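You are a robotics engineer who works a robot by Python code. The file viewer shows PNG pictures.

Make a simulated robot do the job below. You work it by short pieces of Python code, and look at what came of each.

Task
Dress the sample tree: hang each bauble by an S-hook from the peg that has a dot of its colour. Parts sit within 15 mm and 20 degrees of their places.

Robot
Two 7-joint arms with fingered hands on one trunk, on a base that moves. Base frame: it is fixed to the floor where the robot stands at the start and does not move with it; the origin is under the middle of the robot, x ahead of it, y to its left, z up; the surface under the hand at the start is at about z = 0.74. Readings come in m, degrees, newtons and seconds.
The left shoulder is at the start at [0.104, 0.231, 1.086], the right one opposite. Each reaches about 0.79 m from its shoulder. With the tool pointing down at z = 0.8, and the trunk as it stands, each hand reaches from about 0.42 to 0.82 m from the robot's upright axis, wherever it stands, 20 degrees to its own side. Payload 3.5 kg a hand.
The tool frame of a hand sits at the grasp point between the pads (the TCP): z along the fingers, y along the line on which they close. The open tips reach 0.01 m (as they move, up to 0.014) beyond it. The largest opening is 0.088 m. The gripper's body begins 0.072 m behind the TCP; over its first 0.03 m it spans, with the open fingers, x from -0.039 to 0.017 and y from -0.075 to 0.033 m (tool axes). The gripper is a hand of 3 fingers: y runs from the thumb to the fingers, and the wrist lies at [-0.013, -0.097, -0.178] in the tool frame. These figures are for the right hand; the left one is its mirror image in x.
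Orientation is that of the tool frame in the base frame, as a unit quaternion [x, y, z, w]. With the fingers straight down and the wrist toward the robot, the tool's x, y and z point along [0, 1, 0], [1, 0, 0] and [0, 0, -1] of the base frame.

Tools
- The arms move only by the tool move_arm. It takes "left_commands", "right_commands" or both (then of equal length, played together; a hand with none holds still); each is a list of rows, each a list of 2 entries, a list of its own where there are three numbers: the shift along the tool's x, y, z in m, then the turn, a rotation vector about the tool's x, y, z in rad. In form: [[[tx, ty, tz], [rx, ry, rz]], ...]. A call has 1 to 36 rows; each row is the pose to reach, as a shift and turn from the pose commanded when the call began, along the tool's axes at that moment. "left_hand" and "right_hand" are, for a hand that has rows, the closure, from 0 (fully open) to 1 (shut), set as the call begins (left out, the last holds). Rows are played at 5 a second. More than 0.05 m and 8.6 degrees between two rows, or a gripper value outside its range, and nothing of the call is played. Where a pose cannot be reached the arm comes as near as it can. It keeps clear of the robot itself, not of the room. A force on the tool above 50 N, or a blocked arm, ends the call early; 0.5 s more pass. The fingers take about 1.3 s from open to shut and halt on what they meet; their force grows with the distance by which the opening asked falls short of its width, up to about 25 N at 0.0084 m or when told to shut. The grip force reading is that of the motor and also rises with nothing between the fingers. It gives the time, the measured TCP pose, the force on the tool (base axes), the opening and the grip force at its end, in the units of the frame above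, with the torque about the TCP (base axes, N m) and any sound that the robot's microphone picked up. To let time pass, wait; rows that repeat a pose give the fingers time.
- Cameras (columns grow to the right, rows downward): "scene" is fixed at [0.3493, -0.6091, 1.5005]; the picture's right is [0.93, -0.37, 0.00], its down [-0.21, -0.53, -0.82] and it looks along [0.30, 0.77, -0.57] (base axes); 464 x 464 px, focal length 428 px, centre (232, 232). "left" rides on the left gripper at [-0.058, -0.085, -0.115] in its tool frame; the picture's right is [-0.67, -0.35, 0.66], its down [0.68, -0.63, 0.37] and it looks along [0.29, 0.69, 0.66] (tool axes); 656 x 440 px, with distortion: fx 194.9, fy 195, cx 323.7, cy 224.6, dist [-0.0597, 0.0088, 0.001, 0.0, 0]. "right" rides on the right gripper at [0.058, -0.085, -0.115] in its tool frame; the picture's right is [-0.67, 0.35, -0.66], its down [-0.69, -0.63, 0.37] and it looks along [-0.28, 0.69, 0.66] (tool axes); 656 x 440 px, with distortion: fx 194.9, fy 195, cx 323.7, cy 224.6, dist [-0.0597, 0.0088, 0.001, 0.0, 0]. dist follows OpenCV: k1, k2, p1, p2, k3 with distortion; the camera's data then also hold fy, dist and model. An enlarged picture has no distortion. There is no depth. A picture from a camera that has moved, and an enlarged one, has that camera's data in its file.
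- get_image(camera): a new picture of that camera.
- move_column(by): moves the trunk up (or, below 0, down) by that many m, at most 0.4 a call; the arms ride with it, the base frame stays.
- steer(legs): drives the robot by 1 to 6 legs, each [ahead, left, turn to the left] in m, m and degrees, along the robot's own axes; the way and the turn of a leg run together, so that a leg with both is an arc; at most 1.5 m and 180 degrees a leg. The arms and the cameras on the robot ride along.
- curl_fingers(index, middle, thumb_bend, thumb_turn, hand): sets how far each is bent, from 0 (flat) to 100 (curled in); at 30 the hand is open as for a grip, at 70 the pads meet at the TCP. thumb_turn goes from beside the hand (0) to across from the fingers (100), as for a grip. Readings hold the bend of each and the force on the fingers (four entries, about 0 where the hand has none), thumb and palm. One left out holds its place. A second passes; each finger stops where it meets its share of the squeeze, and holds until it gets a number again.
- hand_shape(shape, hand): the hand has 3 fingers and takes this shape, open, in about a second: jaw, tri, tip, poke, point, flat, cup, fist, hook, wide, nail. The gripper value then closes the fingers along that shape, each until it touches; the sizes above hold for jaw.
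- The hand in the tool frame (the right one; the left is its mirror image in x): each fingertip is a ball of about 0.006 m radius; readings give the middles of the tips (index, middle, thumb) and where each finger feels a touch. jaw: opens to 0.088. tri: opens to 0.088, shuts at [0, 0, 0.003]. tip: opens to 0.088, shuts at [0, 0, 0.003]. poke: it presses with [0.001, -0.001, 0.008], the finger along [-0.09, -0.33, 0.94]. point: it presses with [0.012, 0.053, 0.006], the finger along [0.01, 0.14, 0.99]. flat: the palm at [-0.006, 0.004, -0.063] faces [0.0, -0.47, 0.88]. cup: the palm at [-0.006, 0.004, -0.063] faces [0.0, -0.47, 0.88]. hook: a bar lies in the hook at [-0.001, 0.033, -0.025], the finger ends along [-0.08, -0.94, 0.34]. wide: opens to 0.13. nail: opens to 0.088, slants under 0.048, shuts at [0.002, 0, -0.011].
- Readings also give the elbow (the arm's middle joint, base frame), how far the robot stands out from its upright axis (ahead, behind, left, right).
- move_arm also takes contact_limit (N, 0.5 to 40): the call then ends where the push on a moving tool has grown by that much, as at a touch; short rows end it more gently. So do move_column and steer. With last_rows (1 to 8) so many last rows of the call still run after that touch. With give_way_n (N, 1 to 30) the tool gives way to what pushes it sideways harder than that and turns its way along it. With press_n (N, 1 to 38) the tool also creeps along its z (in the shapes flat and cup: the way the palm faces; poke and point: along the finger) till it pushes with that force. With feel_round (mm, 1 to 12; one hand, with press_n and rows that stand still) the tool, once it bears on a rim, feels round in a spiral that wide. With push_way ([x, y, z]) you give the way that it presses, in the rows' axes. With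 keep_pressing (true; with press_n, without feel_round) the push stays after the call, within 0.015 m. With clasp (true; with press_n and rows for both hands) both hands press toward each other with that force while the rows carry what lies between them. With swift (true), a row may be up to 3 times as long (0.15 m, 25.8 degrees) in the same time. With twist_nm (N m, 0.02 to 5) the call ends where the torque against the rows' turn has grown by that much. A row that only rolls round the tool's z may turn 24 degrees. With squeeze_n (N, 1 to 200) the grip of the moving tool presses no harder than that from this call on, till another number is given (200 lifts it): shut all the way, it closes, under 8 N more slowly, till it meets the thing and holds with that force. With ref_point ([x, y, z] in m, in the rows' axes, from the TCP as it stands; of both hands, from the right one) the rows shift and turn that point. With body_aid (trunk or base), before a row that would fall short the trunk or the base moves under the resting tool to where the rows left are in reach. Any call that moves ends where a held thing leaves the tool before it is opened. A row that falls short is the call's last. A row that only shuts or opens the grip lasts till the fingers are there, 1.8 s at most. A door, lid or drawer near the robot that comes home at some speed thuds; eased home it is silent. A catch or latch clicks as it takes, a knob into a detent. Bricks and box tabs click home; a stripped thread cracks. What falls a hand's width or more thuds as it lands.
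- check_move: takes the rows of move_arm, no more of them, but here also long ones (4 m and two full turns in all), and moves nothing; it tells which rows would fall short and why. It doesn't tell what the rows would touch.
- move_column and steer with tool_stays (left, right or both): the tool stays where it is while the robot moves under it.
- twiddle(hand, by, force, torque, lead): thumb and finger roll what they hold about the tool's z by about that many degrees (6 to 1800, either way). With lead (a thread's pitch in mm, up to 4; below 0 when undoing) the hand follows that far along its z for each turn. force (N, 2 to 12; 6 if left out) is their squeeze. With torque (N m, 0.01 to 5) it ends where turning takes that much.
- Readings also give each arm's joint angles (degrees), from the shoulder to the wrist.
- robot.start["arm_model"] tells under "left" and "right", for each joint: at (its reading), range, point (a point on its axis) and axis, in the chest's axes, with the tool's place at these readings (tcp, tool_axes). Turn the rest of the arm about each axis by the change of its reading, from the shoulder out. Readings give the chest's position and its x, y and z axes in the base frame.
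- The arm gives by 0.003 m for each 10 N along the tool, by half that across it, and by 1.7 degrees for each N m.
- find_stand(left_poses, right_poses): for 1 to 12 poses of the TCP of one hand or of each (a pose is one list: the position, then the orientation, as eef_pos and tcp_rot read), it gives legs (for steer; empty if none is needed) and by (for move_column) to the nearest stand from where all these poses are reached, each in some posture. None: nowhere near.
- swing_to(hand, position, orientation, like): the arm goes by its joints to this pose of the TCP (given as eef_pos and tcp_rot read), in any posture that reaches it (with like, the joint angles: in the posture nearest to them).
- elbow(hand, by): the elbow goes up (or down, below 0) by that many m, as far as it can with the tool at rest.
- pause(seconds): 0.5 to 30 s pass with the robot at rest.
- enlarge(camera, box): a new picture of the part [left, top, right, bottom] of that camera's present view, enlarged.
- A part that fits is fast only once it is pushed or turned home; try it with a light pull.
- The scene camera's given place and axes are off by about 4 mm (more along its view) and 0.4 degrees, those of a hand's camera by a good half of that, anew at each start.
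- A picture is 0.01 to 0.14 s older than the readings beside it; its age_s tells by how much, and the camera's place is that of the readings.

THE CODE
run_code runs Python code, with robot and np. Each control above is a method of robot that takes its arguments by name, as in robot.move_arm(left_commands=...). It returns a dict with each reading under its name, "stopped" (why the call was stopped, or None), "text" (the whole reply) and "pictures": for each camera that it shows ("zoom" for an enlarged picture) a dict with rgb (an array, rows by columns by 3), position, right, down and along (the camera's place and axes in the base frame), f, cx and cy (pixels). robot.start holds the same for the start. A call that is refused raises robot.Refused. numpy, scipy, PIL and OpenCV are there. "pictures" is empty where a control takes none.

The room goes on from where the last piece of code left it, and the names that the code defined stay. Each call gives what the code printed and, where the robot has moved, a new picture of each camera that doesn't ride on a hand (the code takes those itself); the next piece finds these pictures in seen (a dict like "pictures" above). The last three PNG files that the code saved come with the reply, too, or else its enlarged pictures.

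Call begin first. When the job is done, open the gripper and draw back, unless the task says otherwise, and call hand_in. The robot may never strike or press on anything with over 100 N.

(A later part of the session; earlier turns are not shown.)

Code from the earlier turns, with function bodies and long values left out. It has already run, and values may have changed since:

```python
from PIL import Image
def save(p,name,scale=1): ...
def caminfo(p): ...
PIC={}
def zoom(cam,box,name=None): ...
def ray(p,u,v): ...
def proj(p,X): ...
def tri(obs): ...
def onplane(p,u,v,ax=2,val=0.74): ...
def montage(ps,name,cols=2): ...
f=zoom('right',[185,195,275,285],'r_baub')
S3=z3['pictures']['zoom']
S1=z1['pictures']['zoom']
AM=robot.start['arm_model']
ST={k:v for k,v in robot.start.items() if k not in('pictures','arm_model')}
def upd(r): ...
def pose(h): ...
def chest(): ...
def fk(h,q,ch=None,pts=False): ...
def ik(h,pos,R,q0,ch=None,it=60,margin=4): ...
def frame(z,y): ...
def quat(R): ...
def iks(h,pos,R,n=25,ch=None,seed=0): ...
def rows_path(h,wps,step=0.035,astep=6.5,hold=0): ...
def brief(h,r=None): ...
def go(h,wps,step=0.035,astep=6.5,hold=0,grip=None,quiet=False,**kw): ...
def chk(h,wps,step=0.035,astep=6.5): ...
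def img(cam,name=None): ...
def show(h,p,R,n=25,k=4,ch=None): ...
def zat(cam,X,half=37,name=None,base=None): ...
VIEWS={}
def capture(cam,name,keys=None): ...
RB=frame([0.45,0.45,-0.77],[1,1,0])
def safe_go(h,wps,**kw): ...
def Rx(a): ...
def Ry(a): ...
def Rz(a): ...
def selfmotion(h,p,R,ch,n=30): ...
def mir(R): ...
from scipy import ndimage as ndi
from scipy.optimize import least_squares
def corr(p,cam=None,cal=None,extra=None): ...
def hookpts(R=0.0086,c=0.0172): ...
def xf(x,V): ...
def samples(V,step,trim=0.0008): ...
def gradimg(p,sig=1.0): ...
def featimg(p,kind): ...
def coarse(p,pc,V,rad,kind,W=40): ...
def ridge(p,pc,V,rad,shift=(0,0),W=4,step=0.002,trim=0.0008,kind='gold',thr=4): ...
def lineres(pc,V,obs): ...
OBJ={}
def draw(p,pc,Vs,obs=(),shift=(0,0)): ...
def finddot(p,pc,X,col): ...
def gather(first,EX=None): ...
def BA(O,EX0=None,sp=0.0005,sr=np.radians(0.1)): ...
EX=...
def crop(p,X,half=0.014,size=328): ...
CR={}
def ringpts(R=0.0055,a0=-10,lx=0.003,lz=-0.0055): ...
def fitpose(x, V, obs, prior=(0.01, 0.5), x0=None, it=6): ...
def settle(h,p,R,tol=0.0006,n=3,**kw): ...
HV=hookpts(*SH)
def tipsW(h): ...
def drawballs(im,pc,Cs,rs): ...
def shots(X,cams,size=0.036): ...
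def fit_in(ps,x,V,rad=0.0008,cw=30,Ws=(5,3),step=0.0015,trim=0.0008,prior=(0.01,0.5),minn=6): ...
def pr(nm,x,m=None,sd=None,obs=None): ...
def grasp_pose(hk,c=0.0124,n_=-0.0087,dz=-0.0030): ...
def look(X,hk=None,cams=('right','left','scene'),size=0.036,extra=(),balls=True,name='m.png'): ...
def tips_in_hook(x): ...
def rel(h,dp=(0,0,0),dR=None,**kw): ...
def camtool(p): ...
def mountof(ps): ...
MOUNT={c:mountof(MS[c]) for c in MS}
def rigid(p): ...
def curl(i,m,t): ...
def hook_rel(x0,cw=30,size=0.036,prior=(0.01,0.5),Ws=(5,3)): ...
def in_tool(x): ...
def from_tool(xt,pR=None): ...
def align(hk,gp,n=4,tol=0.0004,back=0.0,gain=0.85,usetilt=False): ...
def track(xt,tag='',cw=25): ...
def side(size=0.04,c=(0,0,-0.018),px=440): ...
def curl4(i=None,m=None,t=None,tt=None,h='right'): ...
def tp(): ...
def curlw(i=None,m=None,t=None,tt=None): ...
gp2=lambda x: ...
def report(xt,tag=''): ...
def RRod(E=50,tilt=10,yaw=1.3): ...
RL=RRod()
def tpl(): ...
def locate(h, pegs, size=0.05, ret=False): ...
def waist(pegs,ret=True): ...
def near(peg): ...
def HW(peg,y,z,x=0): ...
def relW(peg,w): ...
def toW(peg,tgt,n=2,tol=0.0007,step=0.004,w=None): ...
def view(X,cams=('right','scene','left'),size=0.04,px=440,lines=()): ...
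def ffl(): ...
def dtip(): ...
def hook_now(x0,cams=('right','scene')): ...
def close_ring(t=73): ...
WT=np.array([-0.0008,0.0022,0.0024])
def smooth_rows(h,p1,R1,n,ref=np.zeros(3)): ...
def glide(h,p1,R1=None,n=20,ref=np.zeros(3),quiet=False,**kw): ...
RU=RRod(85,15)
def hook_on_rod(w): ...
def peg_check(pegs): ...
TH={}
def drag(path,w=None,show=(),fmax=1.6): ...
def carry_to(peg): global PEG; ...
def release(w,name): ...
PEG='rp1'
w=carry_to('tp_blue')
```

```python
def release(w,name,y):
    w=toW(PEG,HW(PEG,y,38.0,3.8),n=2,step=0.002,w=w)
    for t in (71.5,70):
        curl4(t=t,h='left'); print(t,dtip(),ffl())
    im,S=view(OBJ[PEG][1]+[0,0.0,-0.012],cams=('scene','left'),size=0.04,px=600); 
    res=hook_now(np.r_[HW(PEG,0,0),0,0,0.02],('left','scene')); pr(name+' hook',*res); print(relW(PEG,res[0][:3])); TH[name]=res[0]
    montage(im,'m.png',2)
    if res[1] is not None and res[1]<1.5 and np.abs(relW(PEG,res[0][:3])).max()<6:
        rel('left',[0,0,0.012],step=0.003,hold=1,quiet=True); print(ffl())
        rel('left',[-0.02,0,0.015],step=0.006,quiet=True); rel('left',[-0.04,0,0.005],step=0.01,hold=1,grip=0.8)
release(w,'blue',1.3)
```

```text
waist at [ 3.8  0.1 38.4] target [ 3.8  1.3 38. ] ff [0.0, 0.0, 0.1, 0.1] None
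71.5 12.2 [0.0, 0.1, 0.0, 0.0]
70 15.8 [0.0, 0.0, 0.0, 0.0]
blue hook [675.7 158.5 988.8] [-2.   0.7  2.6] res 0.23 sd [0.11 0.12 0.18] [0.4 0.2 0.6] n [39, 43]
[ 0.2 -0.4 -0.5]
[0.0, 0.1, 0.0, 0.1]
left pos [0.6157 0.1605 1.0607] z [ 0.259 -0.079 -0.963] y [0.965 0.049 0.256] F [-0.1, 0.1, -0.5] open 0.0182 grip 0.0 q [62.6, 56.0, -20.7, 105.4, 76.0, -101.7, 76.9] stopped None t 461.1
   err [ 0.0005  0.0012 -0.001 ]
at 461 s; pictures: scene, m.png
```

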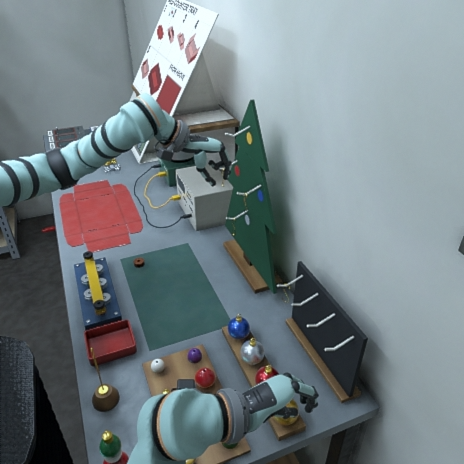

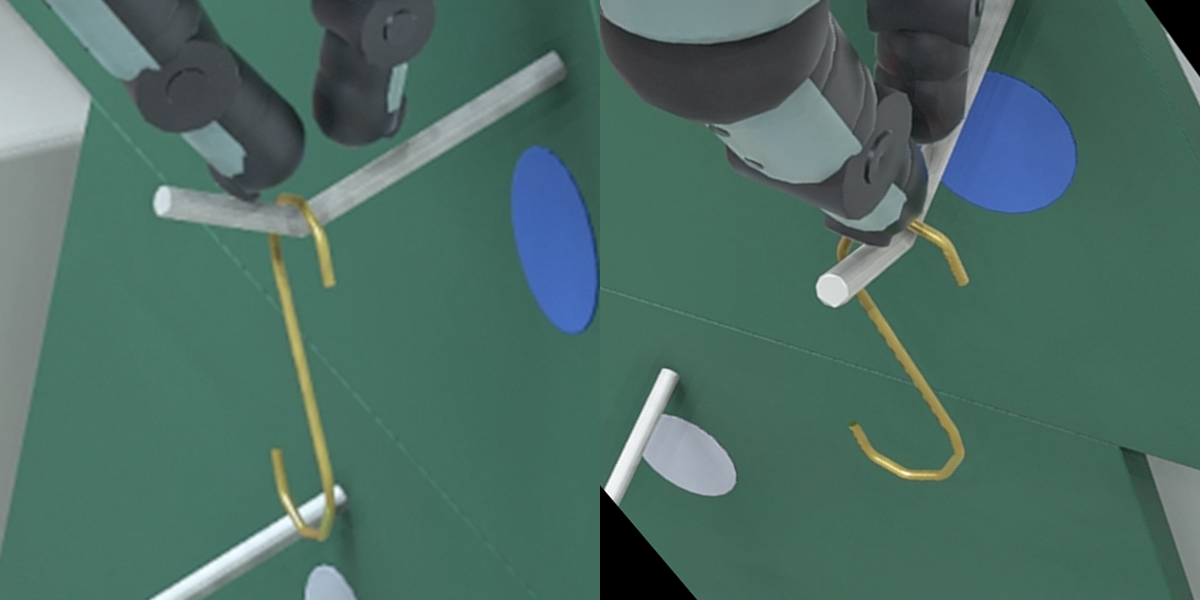

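```python
S1c=corr(S1,'scene')
TREE=np.array([onplane(S1c,u,v,0,0.7135) for u,v in ((222,22),(253,180),(244,172),(270,316),(256,296),(274,447))]); print(TREE)
PEG='rp0'; A0=HW(PEG,0.0,8.0,1.0)
for s in (0.055,0.0):
    P=A0-s*RL[:,2]-RL@WT
    for c in ((0.024,0.036,-0.025),(0.039,0.033,-0.072),(0.039,0.033,-0.102),(0.05,0.0,-0.13)): print(s,c,P+RL@np.array(c))
```

```text
[[0.7135 0.23   1.1989]
 [0.7135 0.1449 1.0691]
 [0.7135 0.1662 1.0679]
 [0.7135 0.0906 0.9417]
 [0.7135 0.1245 0.9448]
 [0.7135 0.0613 0.7871]]
0.055 (0.024, 0.036, -0.025) [0.713  0.0526 0.9214]
0.055 (0.039, 0.033, -0.072) [0.701  0.0932 0.9468]
0.055 (0.039, 0.033, -0.102) [0.6953 0.1121 0.9695]
0.055 (0.05, 0.0, -0.13) [0.6575 0.1337 0.9791]
0.0 (0.024, 0.036, -0.025) [0.7233 0.018  0.8799]
0.0 (0.039, 0.033, -0.072) [0.7113 0.0586 0.9053]
0.0 (0.039, 0.033, -0.102) [0.7057 0.0775 0.928 ]
0.0 (0.05, 0.0, -0.13) [0.6678 0.0991 0.9376]
at 461 s; pictures: none, as the robot has not moved
```

```python
glide('left',[0.60,0.06,1.0],RU,10,WT,quiet=True)
glide('left',[0.62,0.01,0.95],RL,14,WT,quiet=True)
rel('left',hold=1,grip=0.72,quiet=True)
glide('left',A0-0.05*RL[:,2],RL,12,WT,contact_limit=6)
w=waist(near(PEG)); print(relW(PEG,w))
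w=toW(PEG,A0-0.025*RL[:,2],w=w)
w=toW(PEG,A0,w=w)
ims,S=view(OBJ[PEG][1]+[0,0.004,-0.008],size=0.04)
for g_ in (0.8,0.88,0.94):
    rel('left',hold=3,grip=g_,quiet=True); print(ffl())
im,S=view(OBJ[PEG][1]+[0,0.004,-0.008],size=0.04); ims+=im
x0=OBJ['hk0'].copy();x0[5]=np.radians(20); res=hook_now(x0,('right','scene','left')); pr('hk0',*res)
print([relW(PEG,v) for v in xf(res[0],HV)[[5,6,7,11]]])
montage(ims,'m.png',3)
```

```text
left pos [0.6832 0.0091 0.9098] z [ 0.188 -0.631 -0.752] y [0.982 0.136 0.131] F [0.1, -0.4, 0.2] open 0.026 grip 0.0 q [54.7, 31.3, -25.9, 81.2, 57.5, -58.0, 70.1] stopped None t 471.0
   elbow [0.3117, 0.2594, 0.956]
  locate [0.3 0.5 0.2] res 0.2 [('rp0', 24), ('rp1', 24)]
[-7.9 30.8 46.3]
waist at [-3.  15.6 26.7] target [-3.3 15.8 26.9] ff [0.0, 0.0, 0.1, 0.0] None
waist at [ 0.8 -0.4  8.1] target [1. 0. 8.] ff [0.0, 0.0, 0.0, 0.1] None
[0.1, 0.1, 0.0, 0.0]
[0.0, 0.0, 0.0, 0.1]
[0.0, 0.0, 0.0, 0.1]
hk0 [694.5 -22.9 861.7] [ 2.9  0.3 19.3] res 0.55 sd [0.1  0.09 0.11] [0.3 0.3 0.7] n [36, 32, 22]
[array([  1.8,  -6.5, -14.1]), array([-2.4,  6.2, 12.2]), array([-2.7,  7.1, 16.5]), array([ 2.6, -9.1, 15.6])]
at 480 s; pictures: scene, m.png
```

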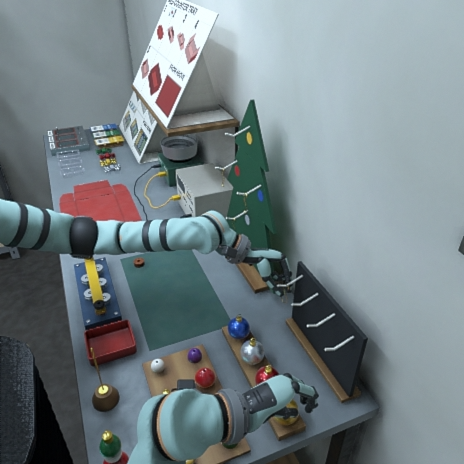

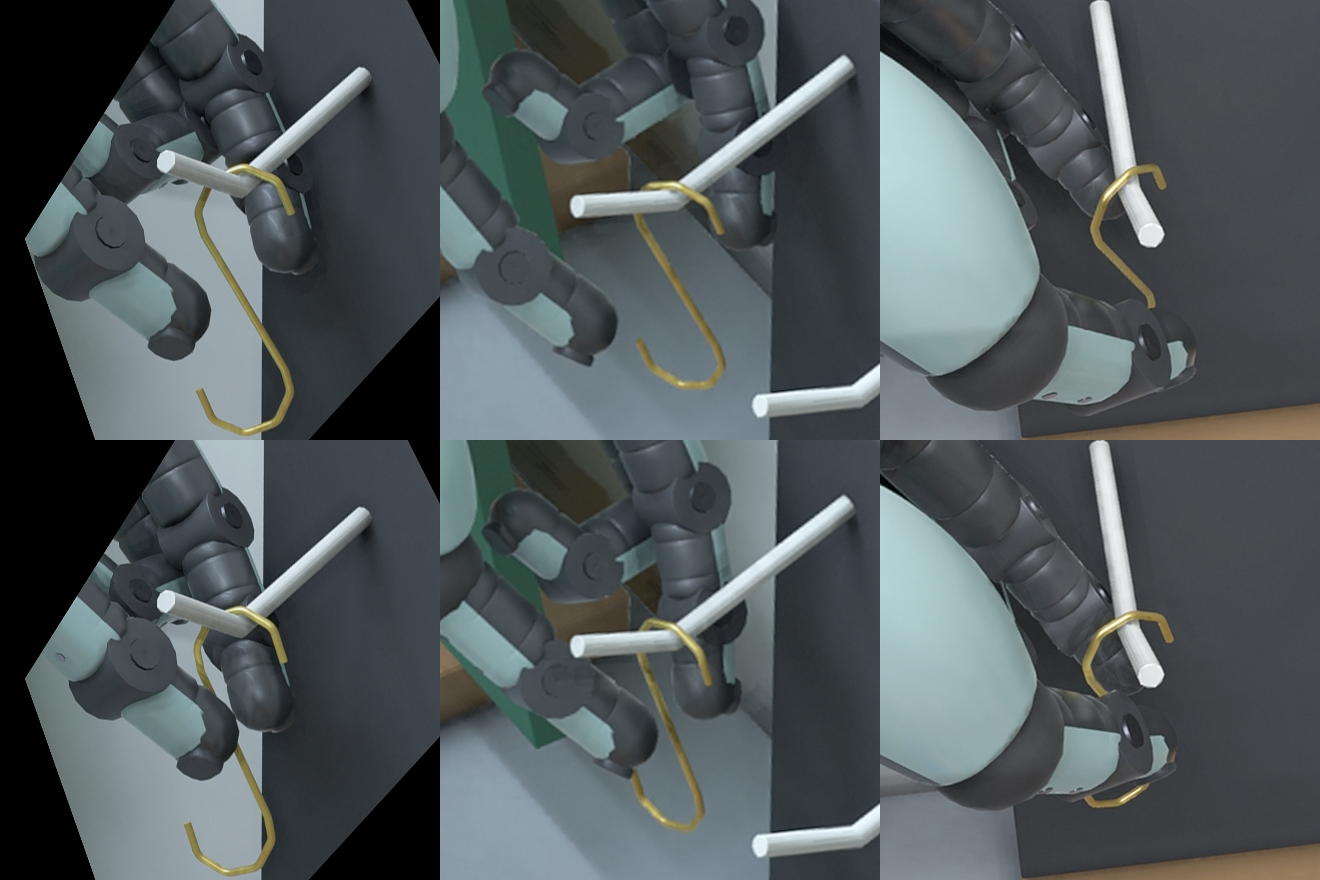

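```python
curl4(t=69,h='left'); rel('left',hold=3,grip=0.97,quiet=True); curl4(t=73,h='left'); print(ffl(),tpl(),dtip())
w=drag([(0,3,11),(-7,3,13.5),(-13,3.3,15.5),(-18,4,16.5),(-22.5,4.3,18)],show=(0,2,4))
```

```text
[0.0, 0.0, 0.1, 0.0] [[-1.1, 7.3, 3.4], [7.1, -2.9, -40.4], [-1.1, -1.5, 1.4]] 9.0
waist at [-0.3  3.4 11.1] target [ 0.  3. 11.] ff [0.1, 0.0, 0.0, 0.0] None
waist at [-6.2  3.2 13.4] target [-7.   3.  13.5] ff [0.0, 0.1, 0.1, 0.0] None
waist at [-15.3   3.2  14.7] target [-13.    3.3  15.5] ff [0.2, 0.0, 0.0, 0.0] None
waist at [-15.9   4.5  16.8] target [-18.    4.   16.5] ff [0.3, 0.0, 0.1, 0.0] None
waist at [-23.6   3.5  18.5] target [-22.5   4.3  18. ] ff [0.0, 0.0, 0.0, 0.0] None
at 488 s; pictures: scene, m.png
```

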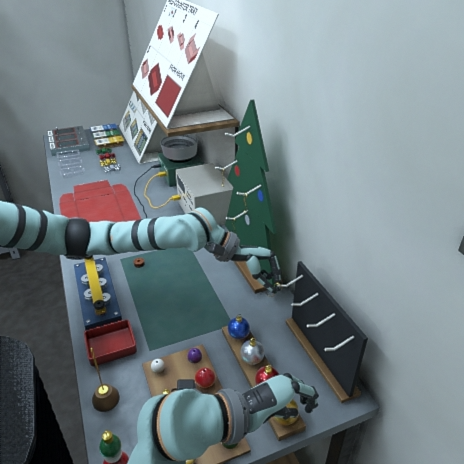

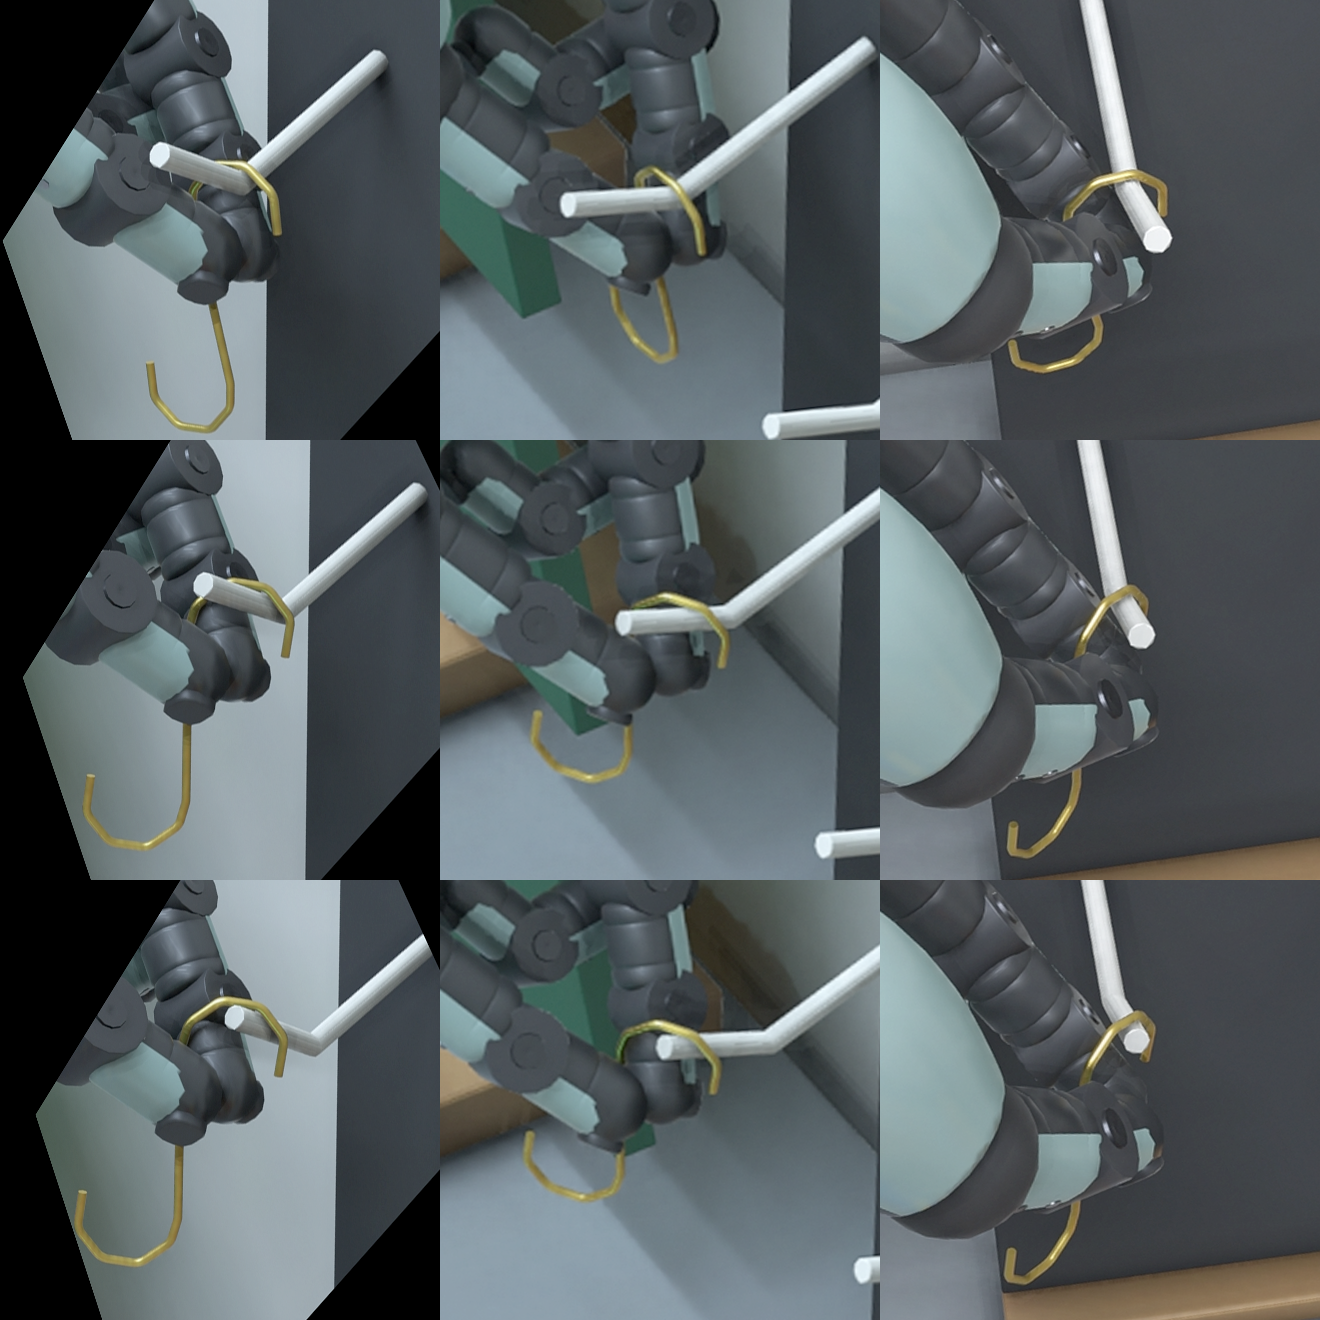

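```python
w=drag([(-26,4.3,19.5),(-30,5.2,22),(-36,5.5,24)],w=w,show=(2,))
```

```text
waist at [-25.6   4.7  19.1] target [-26.    4.3  19.5] ff [0.2, 0.1, 0.1, 0.0] None
waist at [-31.2   4.7  21.6] target [-30.    5.2  22. ] ff [0.1, 0.0, 0.0, 0.1] None
waist at [-34.7   6.   24.5] target [-36.    5.5  24. ] ff [0.0, 0.1, 0.1, 0.1] None
at 492 s; pictures: scene, m.png
```

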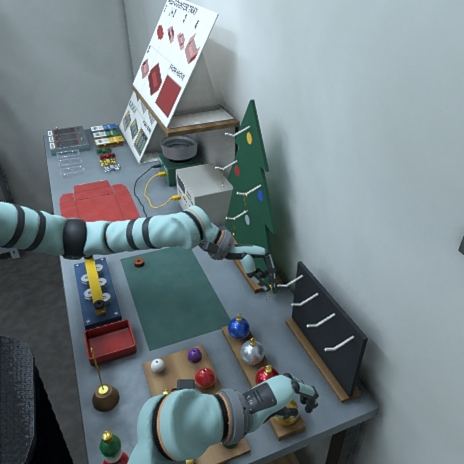

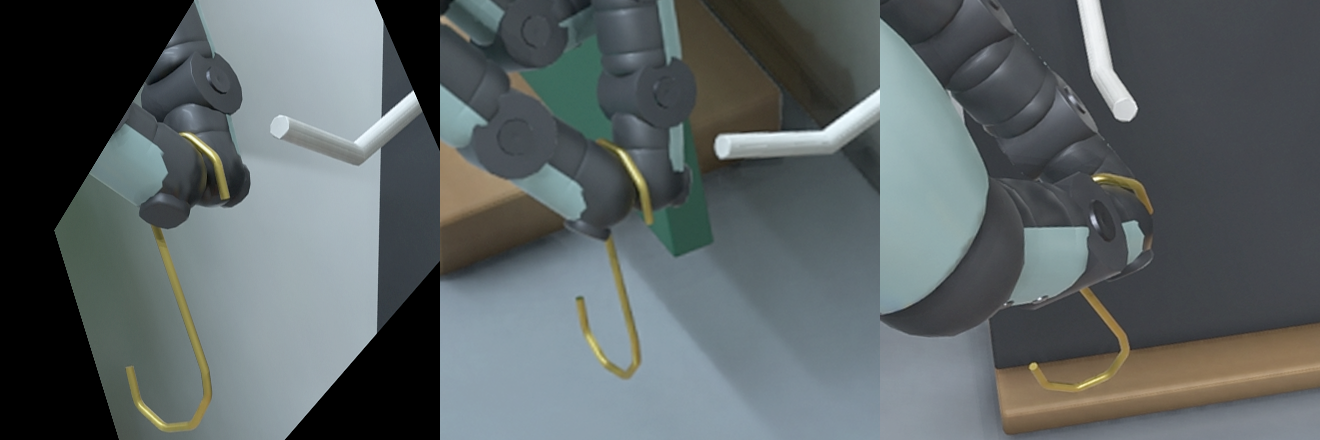

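```python
w=carry_to('tp_gold')
```

```text
left pos [0.6077 0.2376 1.1527] z [ 0.251 -0.083 -0.965] y [0.968 0.042 0.248] F [0.1, 0.4, 0.9] open 0.0 grip 0.0 q [68.6, 63.6, -11.5, 96.0, 91.0, -107.7, 66.7] stopped None t 506.6
   elbow [0.2891, 0.3725, 1.105]
  locate [-0.   0.9  0.3] res 0.48 [('tp_gold', 17), ('tp_blue', 24)]
[-63.2  12.1  49.2]
hook: tip [-62.9   3.3  43.9] apex [-62.4  10.6  53.4] V7 [-61.8  20.1  46. ] centre [-62.4  13.9  28.1] rot [ 7.3  0.4 -2.2] res 0.23 [33, 35]
waist at [-22.6   9.3  44.2] target [-25.  10.  45.] ff [0.0, 0.1, 0.0, 0.1] None
waist at [-0.5 10.2 42.7] target [ 0. 10. 42.] ff [0.1, 0.0, 0.1, 0.0] None
hook: tip [-0.9  1.1 38. ] apex [-0.4  8.6 47.5] V7 [ 0.1 18.  40. ] centre [-0.4 11.5 22.1] rot [ 6.7  0.4 -2. ] res 0.19 [30, 30]
waist y for centred loop 0.6499999999999986
waist at [ 1.9  0.2 38.9] target [ 1.   0.6 39.5] ff [0.0, 0.0, 0.1, 0.1] None
waist at [-0.2  0.7 35.5] target [ 1.   0.6 37.3] ff [0.0, 0.0, 0.0, 0.1] None
hook: tip [ 1.  -7.2 30.2] apex [ 1.6  0.5 39.4] V7 [ 2.   9.7 31.7] centre [ 1.3  2.8 14. ] rot [ 5.2  0.8 -2.1] res 0.28 [25, 28]
at 515 s; pictures: scene, m.png
```

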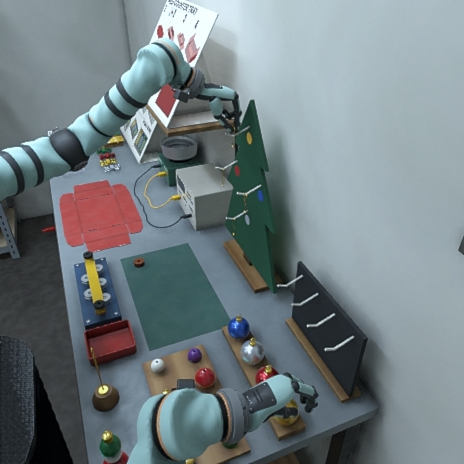

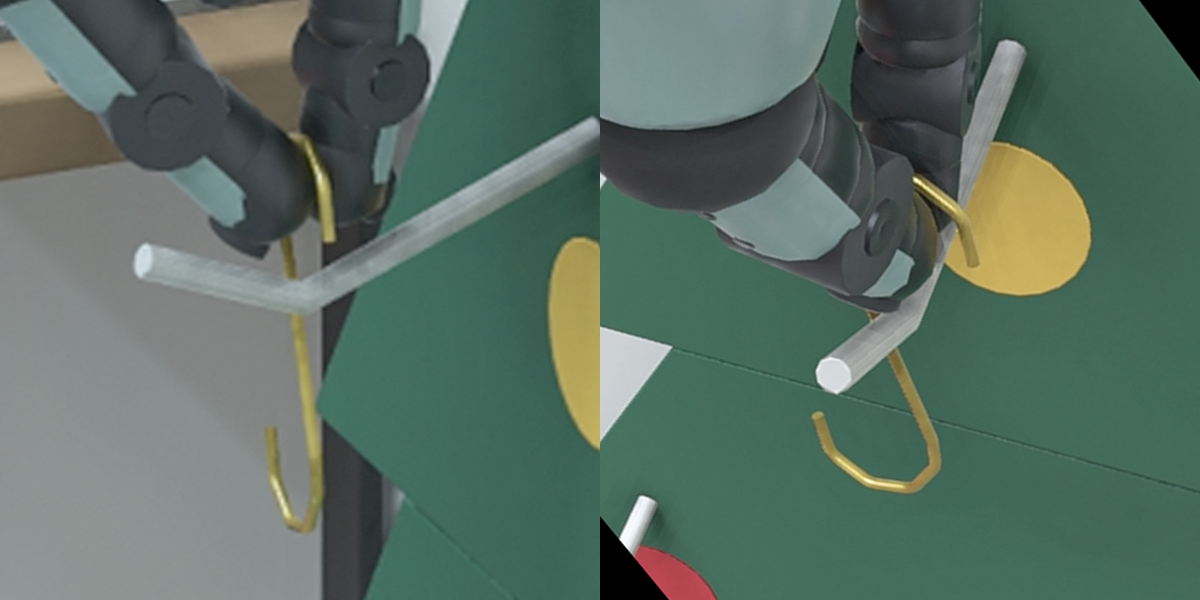

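```python
release(w,'gold',0.7)
glide('left',[0.57,0.27,1.05],RU,12,WT,quiet=True)
upd(robot.pause(seconds=3))
for k in TH:
    res=hook_now(TH[k],('left','scene')); pr(k,*res); print('  rel',relW('tp_'+k,res[0][:3])); TH[k]=res[0]
# sphere fit from silhouettes in stored views
def sphere_obs(p,pc,C,R_,W=10):
    I=gradimg(p);Hh,Ww=I.shape[:2];d=C-pc['position'];L=np.linalg.norm(d);d/=L;a=np.cross(d,[0.3,0.2,1]);a/=np.linalg.norm(a);b=np.cross(d,a);out=[]
    for t in np.linspace(0,2*np.pi,48,endpoint=False):
        e=a*np.cos(t)+b*np.sin(t); X=C-d*R_**2/L+e*R_*np.sqrt(1-(R_/L)**2)
        if X[2]>C[2]+0.9*R_: continue
        q=proj(pc,np.array([X,X+e*1e-3]));n2=q[1]-q[0];n2/=np.linalg.norm(n2)
        if not(12<q[0,0]<Ww-12 and 12<q[0,1]<Hh-12): continue
        s=np.arange(-W,W+.1,0.25);P=q[0]+s[:,None]*n2
        g=np.linalg.norm(np.gradient(np.stack([ndi.map_coordinates(I[...,k],P.T[::-1],order=1) for k in range(3)],-1),0.25,axis=0),axis=1);k=g.argmax()
        if g[k]>6 and 0<k<len(s)-1: out.append(ray(pc,*P[k]))
    return out
BALL={}
for k in ('b_blue','b_silver','b_red','b_gold'):
    x=np.r_[OBJ[k][:3]-[0,0,0.036],0.025]
    for W in (14,6,3):
        ob=[]
        for vn,V in VIEWS.items():
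            if k in V['z']: p=V['z'][k]; ob+=sphere_obs(p,corr(p,extra=EX[vn]),x[:3],x[3],W)
        O_=np.array([o for o,d in ob]);D_=np.array([d for o,d in ob])
        r=least_squares(lambda x:(np.linalg.norm(np.cross(x[:3]-O_,D_),axis=1)-x[3])*1e3,x,loss='cauchy',f_scale=0.2,x_scale=1e-3);x=r.x
    BALL[k]=x;print(k,(x*1e3).round(1),len(ob),np.median(np.abs(r.fun)).round(2),'ring-ball',((OBJ[k][:3]-x[:3])*1e3).round(1))
```

```text
waist at [ 2.7  1.2 38.6] target [ 3.8  0.7 38. ] ff [0.0, 0.1, 0.0, 0.0] None
71.5 12.2 [0.0, 0.0, 0.0, 0.0]
70 13.6 [0.0, 0.1, 0.2, 0.0]
gold hook [ 674.2  225.4 1101.1] [ -3.7   0.4 -12. ] res 0.22 sd [0.12 0.14 0.25] [0.6 0.3 0.6] n [37, 33]
[ 0.3 -1.6 -1. ]
[0.0, 0.0, 0.0, 0.1]
left pos [0.6146 0.2301 1.1735] z [ 0.254 -0.083 -0.964] y [0.967 0.043 0.251] F [0.1, -0.1, -0.1] open 0.014 grip 0.1 q [73.7, 62.0, -13.2, 93.1, 91.7, -110.6, 67.8] stopped None t 523.2
   err [ 0.0011  0.0012 -0.0011]
silver [674.4 226.  881.8] [-0.9 -0.2  8.5] res 0.26 sd [0.11 0.11 0.21] [0.4 0.3 0.8] n [47, 43]
  rel [ 0.4 -0.8 -0.5]
red [671.9 294.  988.8] [-1.6  1.6 -2.1] res 0.25 sd [0.1  0.15 0.19] [0.6 0.4 0.7] n [35, 38]
  rel [-0.9 -1.1 -0.4]
blue [675.5 157.7 989. ] [-1.5  0.2  2.7] res 0.05 sd [0.08 0.07 0.13] [0.3 0.3 0.8] n [45, 40]
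  rel [-0.1 -1.1 -0.4]
gold [ 674.8  225.5 1102.2] [ -4.2   0.5 -17.5] res 0.44 sd [0.1  0.06 0.09] [0.3 0.3 0.8] n [46, 33]
  rel [ 0.9 -1.6  0.1]
b_blue [596.8  -2.2 774.1  24.8] 279 0.1 ring-ball [ 0.3  0.3 37.9]
b_silver [598.4 -74.2 774.4  24.9] 256 0.09 ring-ball [ 0.2  0.1 37.6]
b_red [ 599.9 -146.3  774.4   24.8] 288 0.13 ring-ball [-0.5  1.5 38.3]
b_gold [ 601.6 -218.3  774.4   24.8] 278 0.17 ring-ball [-1.3  2.7 38.9]
at 529 s; pictures: scene, m.png
```

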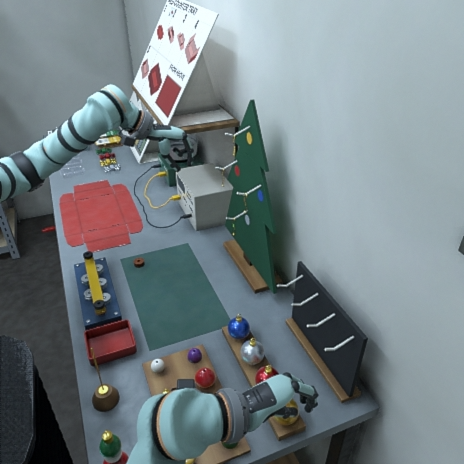

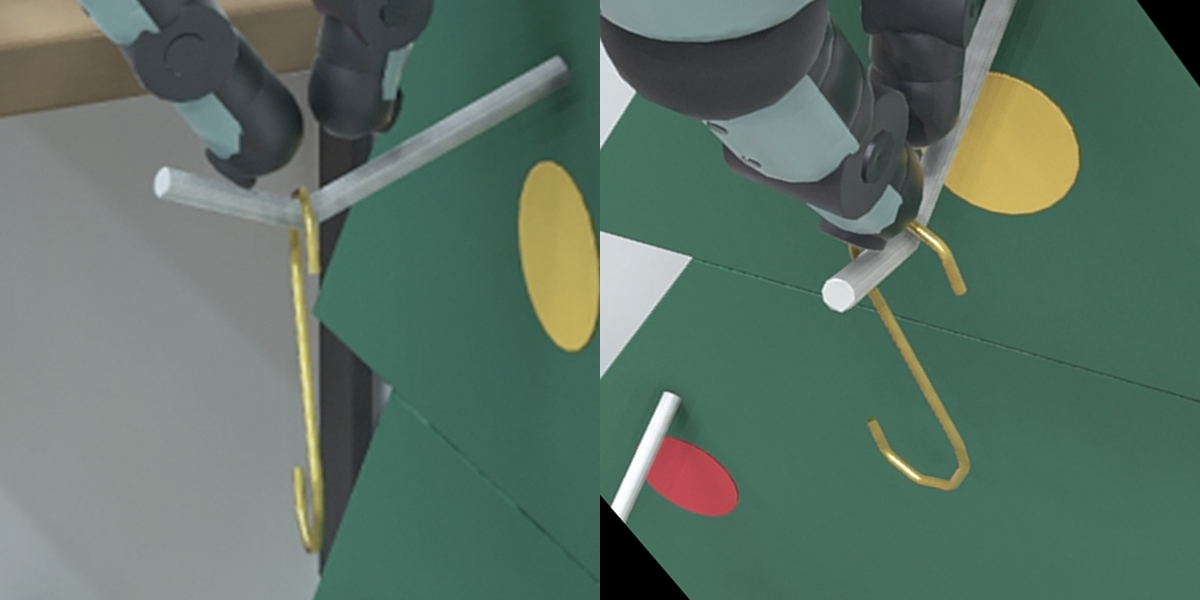

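```python
for k in BALL: OBJ[k]=np.r_[BALL[k][:3]+[0,0,0.038],0,0,np.radians(1.3)]
fc,hc,S3c=corr(f if isinstance(f,dict) else PIC['r_baub'],'right'),corr(PIC['l_baub'],'left'),corr(S3,'scene')
for nm,t in dict(tray_top_nearL=[(89,76),(795-656,115),(828-656,825-444)],tray_bot_nearR=[(281,450),(1142-656,379),None]).items():
    print(nm,tri([(p,*uv) for p,uv in zip((S3c,fc,hc),t) if uv]))
for nm,t in dict(purple=[(0,167),(759-656,258),(1014-656,871-444)],red=[(33,240),(862-656,325),(1122-656,798-444)],blue=[(72,333),(954-656,390),(1236-656,722-444)]).items():
    X,r_=tri([(p,*uv) for p,uv in zip((S3c,fc,hc),t)]); print(nm,X,r_)
def RBall(yaw=-20,pitch=42,roll=0): return Rx(roll)@Rz(yaw)@Ry(pitch)@frame([1,0,0],[0,1,0])
tb=[('blue',BALL['b_blue'][:3],RBall()),('gold',BALL['b_gold'][:3],RBall()),('silT',[0.675,0.26,0.83],RBall(roll=40)),('sil0',[0.675,0.227,0.81],RBall()),('redT',[0.675,0.33,0.94],RBall(roll=40)),('blu0',[0.675,0.16,0.92],RBall()),('golT',[0.675,0.26,1.05],RBall(roll=40))]
cp,cR=chest()
for by in (-0.084,-0.22):
    print('base',by)
    for nm,p,R in tb: print('  ',nm,selfmotion('left',np.array(p),R,(cp+[0,by+0.084,0],cR),16)[:4])
q=crop(VIEWS['lD']['z']['b_blue'],BALL['b_blue'][:3],0.045,500); c=img('right'); s=shots(BALL['b_gold'][:3],['right','scene'],0.06)
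montage([q]+[crop(v,BALL['b_gold'][:3],0.05,500) for v in s.values()],'m.png',3)
```

```text
tray_top_nearL (array([0.5667, 0.0269, 0.7563]), [0.0008, 0.0047, 0.004])
tray_bot_nearR (array([ 0.5761, -0.2513,  0.7428]), [0.0007, 0.0007])
purple [ 0.4869 -0.0231  0.7544] [0.0013, 0.0023, 0.0013]
red [ 0.4879 -0.0894  0.7633] [0.0011, 0.0019, 0.001]
blue [ 0.4897 -0.155   0.7612] [0.0009, 0.0015, 0.0008]
base -0.084
   blue [(5, [27, -18, -8, 84, 104, 71, -88], 0.85), (4, [27, -19, -7, 84, -38, -70, 131], 0.85), (4, [55, 23, -64, 85, 27, -109, -168], 0.93)]
   gold []
   silT [(4, [48, -19, 48, 78, 94, 23, -114], 0.89), (4, [94, -19, 132, 78, 85, -28, -129], 1.05)]
   sil0 [(11, [44, -12, 39, 82, 137, 53, -129], 0.88), (4, [76, 56, -95, 83, 35, -68, -168], 1.08)]
   redT [(23, [45, 0, 30, 90, 124, 50, -144], 0.88), (11, [106, -11, 131, 90, -153, 28, 71], 1.11), (9, [103, -14, 126, 90, 36, -25, -86], 1.09)]
   blu0 [(7, [117, 47, -135, 94, -157, 64, -6], 1.24), (4, [53, -19, 33, 94, 120, 72, -134], 0.91), (4, [92, 57, -96, 95, 54, -83, -168], 1.15)]
   golT [(17, [55, -2, 22, 97, 113, 72, -155], 0.92), (4, [126, -17, 136, 98, -160, 16, 76], 1.19), (4, [104, 67, -102, 98, 53, -101, 168], 1.21), (4, [124, -19, 132, 98, 19, -15, -85], 1.18)]
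base -0.22
   blue [(6, [23, -17, 12, 96, 124, 58, -110], 0.84), (4, [53, 46, -69, 97, 29, -96, -168], 0.97)]
   gold [(7, [37, -16, -20, 69, -31, -84, 152], 0.87), (5, [37, -18, -17, 69, 99, 82, -77], 0.87), (4, [59, 8, -63, 70, 24, -109, -168], 0.93)]
   silT [(24, [44, 1, 46, 71, 128, 22, -134], 0.88), (20, [84, -3, 121, 71, -138, 28, 68], 1.01), (19, [83, -4, 120, 71, 56, -27, -97], 1.01), (4, [65, -8, 87, 71, -160, 13, 125], 0.94)]
   sil0 [(4, [93, 6, 135, 73, 160, 38, 133], 1.07), (4, [39, 15, 28, 73, 160, 55, -126], 0.88), (4, [80, 66, -108, 74, 25, -43, -168], 1.11)]
   redT [(18, [40, 27, 22, 76, 146, 47, -134], 0.91), (9, [103, 15, 138, 77, 31, -38, -96], 1.13), (4, [65, 3, 74, 77, 160, 32, 163], 0.95)]
   blu0 [(21, [45, 7, 27, 91, 143, 80, -135], 0.89), (6, [115, -1, 141, 91, 148, 36, 138], 1.17), (4, [106, 68, -125, 91, 44, -53, -168], 1.21)]
   golT [(24, [48, 26, 18, 90, 138, 73, -148], 0.93), (14, [97, -8, 99, 92, 150, 35, 136], 1.09), (14, [119, 4, 133, 91, 15, -30, -86], 1.2)]
at 529 s; pictures: m.png
```

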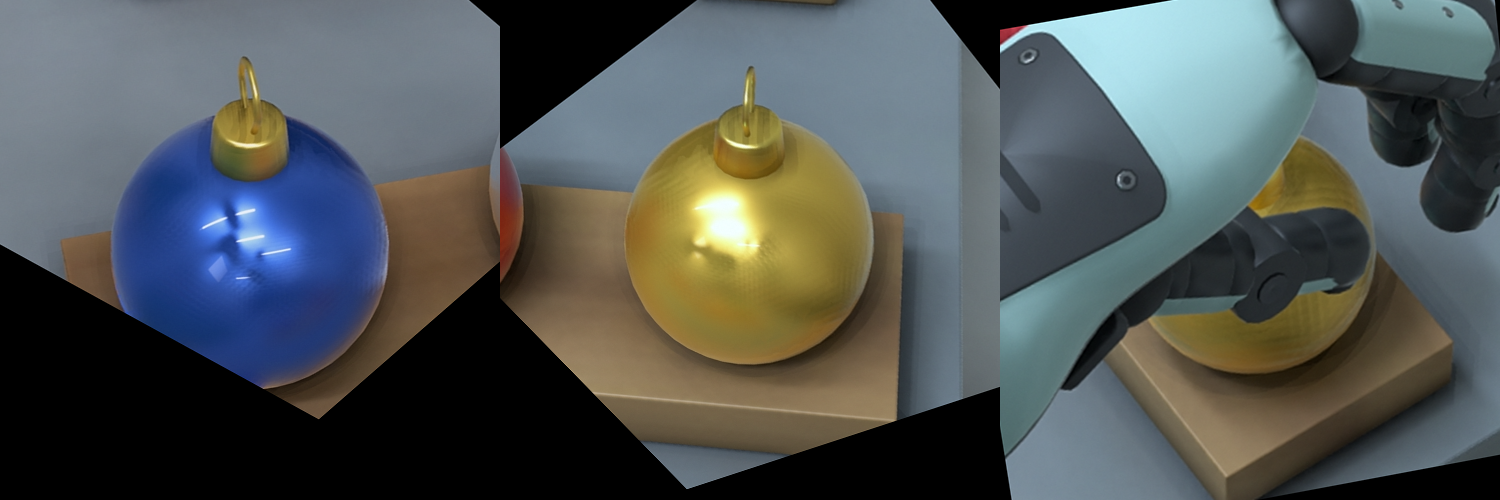

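```python
def RBall(yaw=20,pitch=46,roll=0): return Rx(roll)@Rz(yaw)@Ry(pitch)@frame([1,0,0],[0,-1,0])
tb=[('blue',BALL['b_blue'][:3],RBall()),('gold',BALL['b_gold'][:3],RBall()),('silT',[0.675,0.26,0.83],RBall(roll=40)),('sil0',[0.675,0.227,0.81],RBall()),('redT',[0.675,0.33,0.94],RBall(roll=40)),('blu0',[0.675,0.16,0.92],RBall()),('golT',[0.675,0.26,1.05],RBall(roll=40))]
for by in (-0.084,-0.17):
    print('base',by)
    for nm,p,R in tb: print('  ',nm,selfmotion('left',np.array(p),R,(cp+[0,by+0.084,0],cR),16)[:4])
p,R=pose('left'); Cc=p+R@MOUNT['left'][0]
s=shots(Cc,['scene'],0.07)['scene']; q=crop(s,Cc,0.06,600)
M=R@MOUNT['left'][1]
im=draw(q,q,[np.array([Cc,Cc+0.02*M[:,2]]),np.array([Cc,Cc+0.01*M[:,1]])]); Image.fromarray(im).save('m.png')
print((R.T@np.c_[q['right'],q['down'],q['along']]).round(2), (M.T@np.c_[q['right'],q['down'],q['along']]).round(2))
Rb=RBall(); print((Rb@MOUNT['left'][1]).T.round(2), Rb@MOUNT['left'][0])
```

```text
base -0.084
   blue [(38, [34, 15, -25, 92, 32, -60, -32], 0.86), (4, [105, 31, -135, 92, 160, 44, -104], 1.16)]
   gold [(7, [50, -16, -23, 57, 0, -51, -22], 0.91), (4, [102, -1, -125, 58, -160, 37, -130], 1.1)]
   silT [(64, [46, 42, -27, 80, 43, -68, -52], 0.95), (5, [96, -14, 119, 81, -19, -53, -167], 1.06), (5, [66, 59, -70, 81, -159, 52, 125], 1.06), (4, [43, 10, 15, 80, 160, 78, 51], 0.88)]
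   sil0 [(71, [46, 51, -35, 73, 82, -38, -63], 0.98), (62, [60, 61, -64, 74, -99, 20, 110], 1.04), (27, [48, 4, 39, 73, 52, -85, -87], 0.89), (16, [84, -7, 107, 74, 139, 91, -1], 1.02)]
   redT [(60, [59, 66, -43, 84, 67, -65, -50], 1.07), (14, [58, 64, -39, 84, -150, 67, 93], 1.06), (5, [109, -2, 123, 84, -30, -64, -167], 1.14), (5, [51, 19, 23, 84, 159, 97, 36], 0.93)]
   blu0 [(47, [95, 67, -100, 88, 67, -16, -11], 1.17), (37, [63, 60, -51, 88, -127, 43, 128], 1.06), (24, [54, 1, 30, 87, 50, -100, -65], 0.91), (13, [106, 64, -119, 88, -147, 7, -159], 1.21)]
   golT [(32, [120, 70, -115, 89, -120, 48, 122], 1.26), (15, [128, -6, 129, 89, -50, -59, -157], 1.23), (6, [71, 60, -37, 89, -158, 90, 87], 1.09), (5, [61, 30, 4, 88, 159, 115, 47], 0.99)]
base -0.17
   blue [(10, [30, -13, 19, 95, 39, -77, -78], 0.85), (4, [88, 53, -114, 97, 160, 35, -128], 1.11)]
   gold [(11, [39, -12, -16, 75, 10, -58, -39], 0.87)]
   silT [(70, [46, 53, -32, 74, 53, -55, -61], 0.99), (12, [51, 58, -44, 74, -152, 50, 99], 1.01), (5, [49, 7, 40, 74, 159, 77, 26], 0.9), (5, [90, -3, 115, 75, -15, -61, -167], 1.05)]
   sil0 [(60, [48, 57, -38, 62, -88, 37, 72], 1.0), (60, [43, 49, -19, 62, 98, -49, -85], 0.97), (59, [71, 67, -88, 63, -16, 19, 40], 1.09), (40, [48, 17, 39, 62, 62, -85, -93], 0.91)]
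   redT [(71, [56, 69, -38, 73, 75, -57, -69], 1.07), (24, [53, 66, -30, 73, -140, 61, 76], 1.05), (7, [57, 20, 41, 74, 157, 94, 19], 0.95), (6, [103, 11, 119, 74, -29, -69, -166], 1.13)]
   blu0 [(62, [57, 66, -44, 82, 93, -41, -53], 1.06), (50, [53, 62, -35, 81, -114, 47, 103], 1.04), (38, [97, 73, -109, 82, -43, 9, 86], 1.18), (30, [57, 7, 43, 82, 55, -106, -73], 0.93)]
   golT [(61, [76, 75, -53, 83, 84, -70, -53], 1.14), (23, [70, 71, -41, 83, -141, 76, 83], 1.12), (10, [123, 6, 126, 83, -49, -64, -162], 1.23), (6, [131, 70, -141, 83, -93, 28, 111], 1.29)]
[[-0.16 -0.3   0.94]
 [ 0.95 -0.3   0.06]
 [ 0.27  0.9   0.33]] [[-0.05  0.9  -0.43]
 [-0.61  0.31  0.73]
 [ 0.79  0.3   0.53]]
[[-0.14  0.32 -0.94]
 [ 0.49  0.85  0.21]
 [ 0.86 -0.43 -0.28]] [-0.1436  0.0395  0.0408]
at 529 s; pictures: m.png
```

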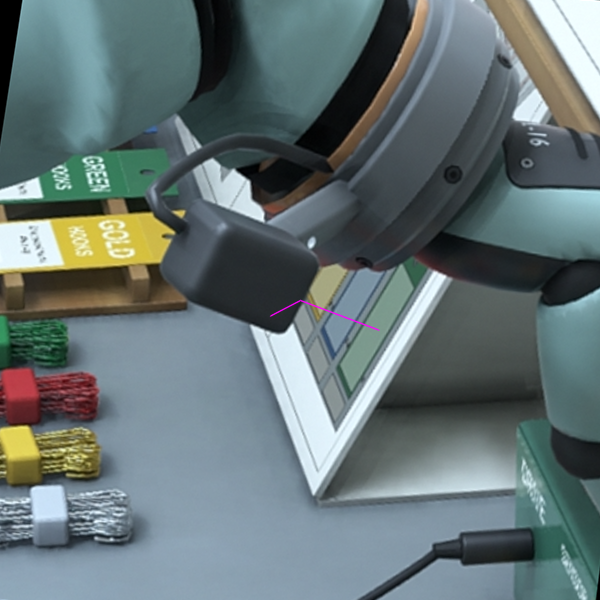

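```python
r0=dict(position=[0.2907,-0.0918,1.3952],right=[0.3521,-0.6694,0.6541],down=[-0.6303,-0.6863,-0.3629],along=[0.6918,-0.2846,-0.6636],f=194.9,fy=195.0,cx=323.7,cy=224.6,dist=[-0.0597,0.0088,0.001,0,0])
r0=corr(r0,'right'); sc=corr(robot.start['pictures']['scene'],'scene')
OBST={}
for nm,(a,b) in dict(stick=((92,347),(192,471)),toy=((106,432),(313,539)),crank=((100,304),(57,358))).items():
    X,r_=tri([(sc,*a),(r0,b[0]/1.5,b[1]/1.5)]); OBST[nm]=X; print(nm,X,r_)
def sweep(h,p,R,q0,ch=None):
    out=[]
    for sgn in (1,-1):
        q=np.array(q0,float); q,e=ik(h,p,R,q,ch); prev=None
        for k in range(22):
            _,_,P,A=fk(h,q,ch,True); J=np.r_[np.cross(A,p-P).T,0.2*A.T]; n_=np.linalg.svd(J)[2][-1]
            n_=n_*(sgn*np.sign(n_[2]) if prev is None else np.sign(n_@prev)); prev=n_
            rg=np.array(AM[h]['range'])
            if k%3==0 and (k or sgn==1): out.append((round(float(P[3][2]),2),round(float(P[3][1]),2),round(np.minimum(q-rg[:,0],rg[:,1]-q).min()),q.round().astype(int).tolist()))
            q,e=ik(h,p,R,q+10*n_,ch)
            if e>1e-3 or np.minimum(q-rg[:,0],rg[:,1]-q).min()<4.5: break
    return sorted(out)
for by in (-0.084,-0.2):
  for nm in ('b_blue','b_gold'):
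    print(by,nm)
    for o in sweep('left',BALL[nm][:3],RBall(),[36,10,-25,85,25,-60,-32],(cp+[0,by+0.084,0],cR)): print('   ',o)
```

```text
stick [ 0.2962 -0.0582  0.903 ] [0.0018, 0.0018]
toy [ 0.2995 -0.2249  0.9039] [0.0001, 0.0001]
crank [0.3189 0.1689 0.7896] [0.0011, 0.0011]
-0.084 b_blue
    (0.84, 0.13, 21, [29, -2, -8, 92, 30, -65, -52])
    (0.85, 0.06, 5, [29, -18, 9, 92, 26, -69, -71])
    (0.86, 0.2, 37, [33, 14, -23, 92, 32, -61, -34])
    (0.89, 0.25, 50, [41, 27, -40, 92, 31, -55, -14])
    (0.94, 0.28, 51, [51, 37, -57, 93, 29, -50, 5])
    (1.0, 0.29, 51, [64, 42, -75, 93, 24, -46, 24])
    (1.05, 0.28, 51, [76, 43, -92, 93, 18, -44, 43])
    (1.09, 0.25, 38, [88, 41, -109, 93, 12, -43, 64])
    (1.14, 0.21, 21, [99, 36, -126, 93, 6, -43, 85])
    (1.17, 0.16, 6, [108, 27, -141, 92, 1, -45, 107])
-0.084 b_gold
    (0.91, 0.04, 9, [52, -14, -29, 57, 3, -52, -17])
    (0.93, 0.07, 19, [59, -4, -47, 57, 13, -53, 0])
    (0.97, 0.08, 25, [69, 2, -66, 58, 22, -52, 18])
    (1.01, 0.08, 28, [81, 5, -86, 58, 30, -49, 35])
    (1.06, 0.06, 27, [92, 4, -106, 58, 36, -44, 52])
    (1.1, 0.02, 21, [103, -2, -126, 57, 39, -37, 70])
-0.2 b_blue
    (0.84, 0.01, 19, [28, -4, 15, 95, 45, -77, -73])
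    (0.84, 0.09, 36, [26, 13, -2, 95, 48, -67, -59])
    (0.86, -0.06, 5, [35, -18, 34, 96, 40, -84, -88])
    (0.87, 0.17, 49, [28, 29, -18, 95, 49, -55, -43])
    (0.92, 0.21, 48, [35, 43, -35, 96, 45, -45, -27])
    (0.97, 0.24, 48, [44, 52, -52, 96, 37, -37, -9])
    (1.01, 0.24, 47, [55, 57, -68, 97, 27, -32, 10])
    (1.05, 0.24, 47, [66, 59, -83, 97, 15, -29, 29])
    (1.08, 0.23, 47, [76, 59, -98, 97, 3, -29, 50])
    (1.11, 0.21, 34, [86, 57, -113, 97, -8, -31, 71])
    (1.14, 0.18, 19, [96, 52, -128, 96, -16, -35, 92])
-0.2 b_gold
    (0.86, -0.05, 10, [35, -13, -11, 80, 14, -59, -47])
    (0.87, 0.01, 24, [40, 1, -27, 80, 19, -59, -27])
    (0.9, 0.05, 36, [48, 13, -44, 81, 23, -58, -8])
    (0.94, 0.08, 45, [59, 22, -61, 81, 25, -55, 12])
    (1.0, 0.08, 49, [71, 26, -80, 82, 26, -52, 31])
    (1.05, 0.07, 49, [84, 27, -98, 82, 25, -48, 50])
    (1.1, 0.03, 31, [96, 23, -116, 81, 22, -45, 71])
    (1.14, -0.01, 15, [106, 15, -132, 81, 19, -42, 92])
at 529 s; pictures: none, as the robot has not moved
```

```python
def ringV(s): 
    h=[(s[1],0,s[2]),(s[3],0,s[4]),(s[5],0,s[6])]
    return np.array(h[::-1]+[(0,0,s[0])]+[(-a,0,c) for a,_,c in h])
rs=np.array([5.7,3.9,4.0,5.5,0,3.0,-5.3])*1e-3
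for W in (5,3):
    obs=[]
    for k in BALL:
        for vn,Vw in VIEWS.items():
            if k in Vw['z']:
                p=Vw['z'][k];pc=corr(p,extra=EX[vn]);o=ridge(p,pc,xf(OBJ[k],ringV(rs)),0.00055,W=W,step=0.001,trim=0.0005)
                if len(o)>3: obs.append((k,pc,o))
    r=least_squares(lambda s:np.r_[np.concatenate([lineres(pc,xf(OBJ[k],ringV(s)),o) for k,pc,o in obs]),(s-rs)*2e3],rs,loss='cauchy',f_scale=0.7,x_scale=1e-3); rs=r.x
print(rs*1e3,np.median(np.abs(r.fun))); RV=ringV(rs)
ims=[draw(CR[k,vn],CR[k,vn],[xf(OBJ[k],RV)]) for k in ('b_blue','b_gold') for vn in ('rA','lB','lC','lD')]; montage(ims,'m.png',4)
glide('right',[0.53,-0.43,0.98],RB,14)
upd(robot.hand_shape(shape='jaw',hand='left'))
glide('left',[0.56,0.10,0.98],RBall(),26,left_hand=0.34)
print(tpl(),ST['left_opening'])
```

```text
[ 5.0517  4.0121  3.6029  5.9259 -0.5521  3.4979 -5.3779] 0.4691749788364312
right pos [ 0.5299 -0.4308  0.981 ] z [ 0.452  0.449 -0.771] y [0.541 0.549 0.637] F [-0.6, 0.7, 0.2] open 0.0072 grip 0.1 q [62.2, 102.4, -74.4, 102.9, 18.2, 35.8, 52.0] stopped None t 532.9
   elbow [0.1433, -0.6118, 1.1792]
left pos [0.562  0.0996 0.9784] z [ 0.653  0.236 -0.719] y [ 0.341 -0.94   0.002] F [-0.3, 0.3, -1.0] open 0.0584 grip 0.1 q [47.9, 52.9, -22.2, 121.4, 70.4, -82.8, -4.3] stopped None t 540.0
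   elbow [0.2645, 0.3603, 0.9889]
[[-5.7, 34.9, 4.0], [9.1, 35.0, 3.4], [0.5, -35.6, 3.2]] 0.0584
at 540 s; pictures: scene, m.png
```

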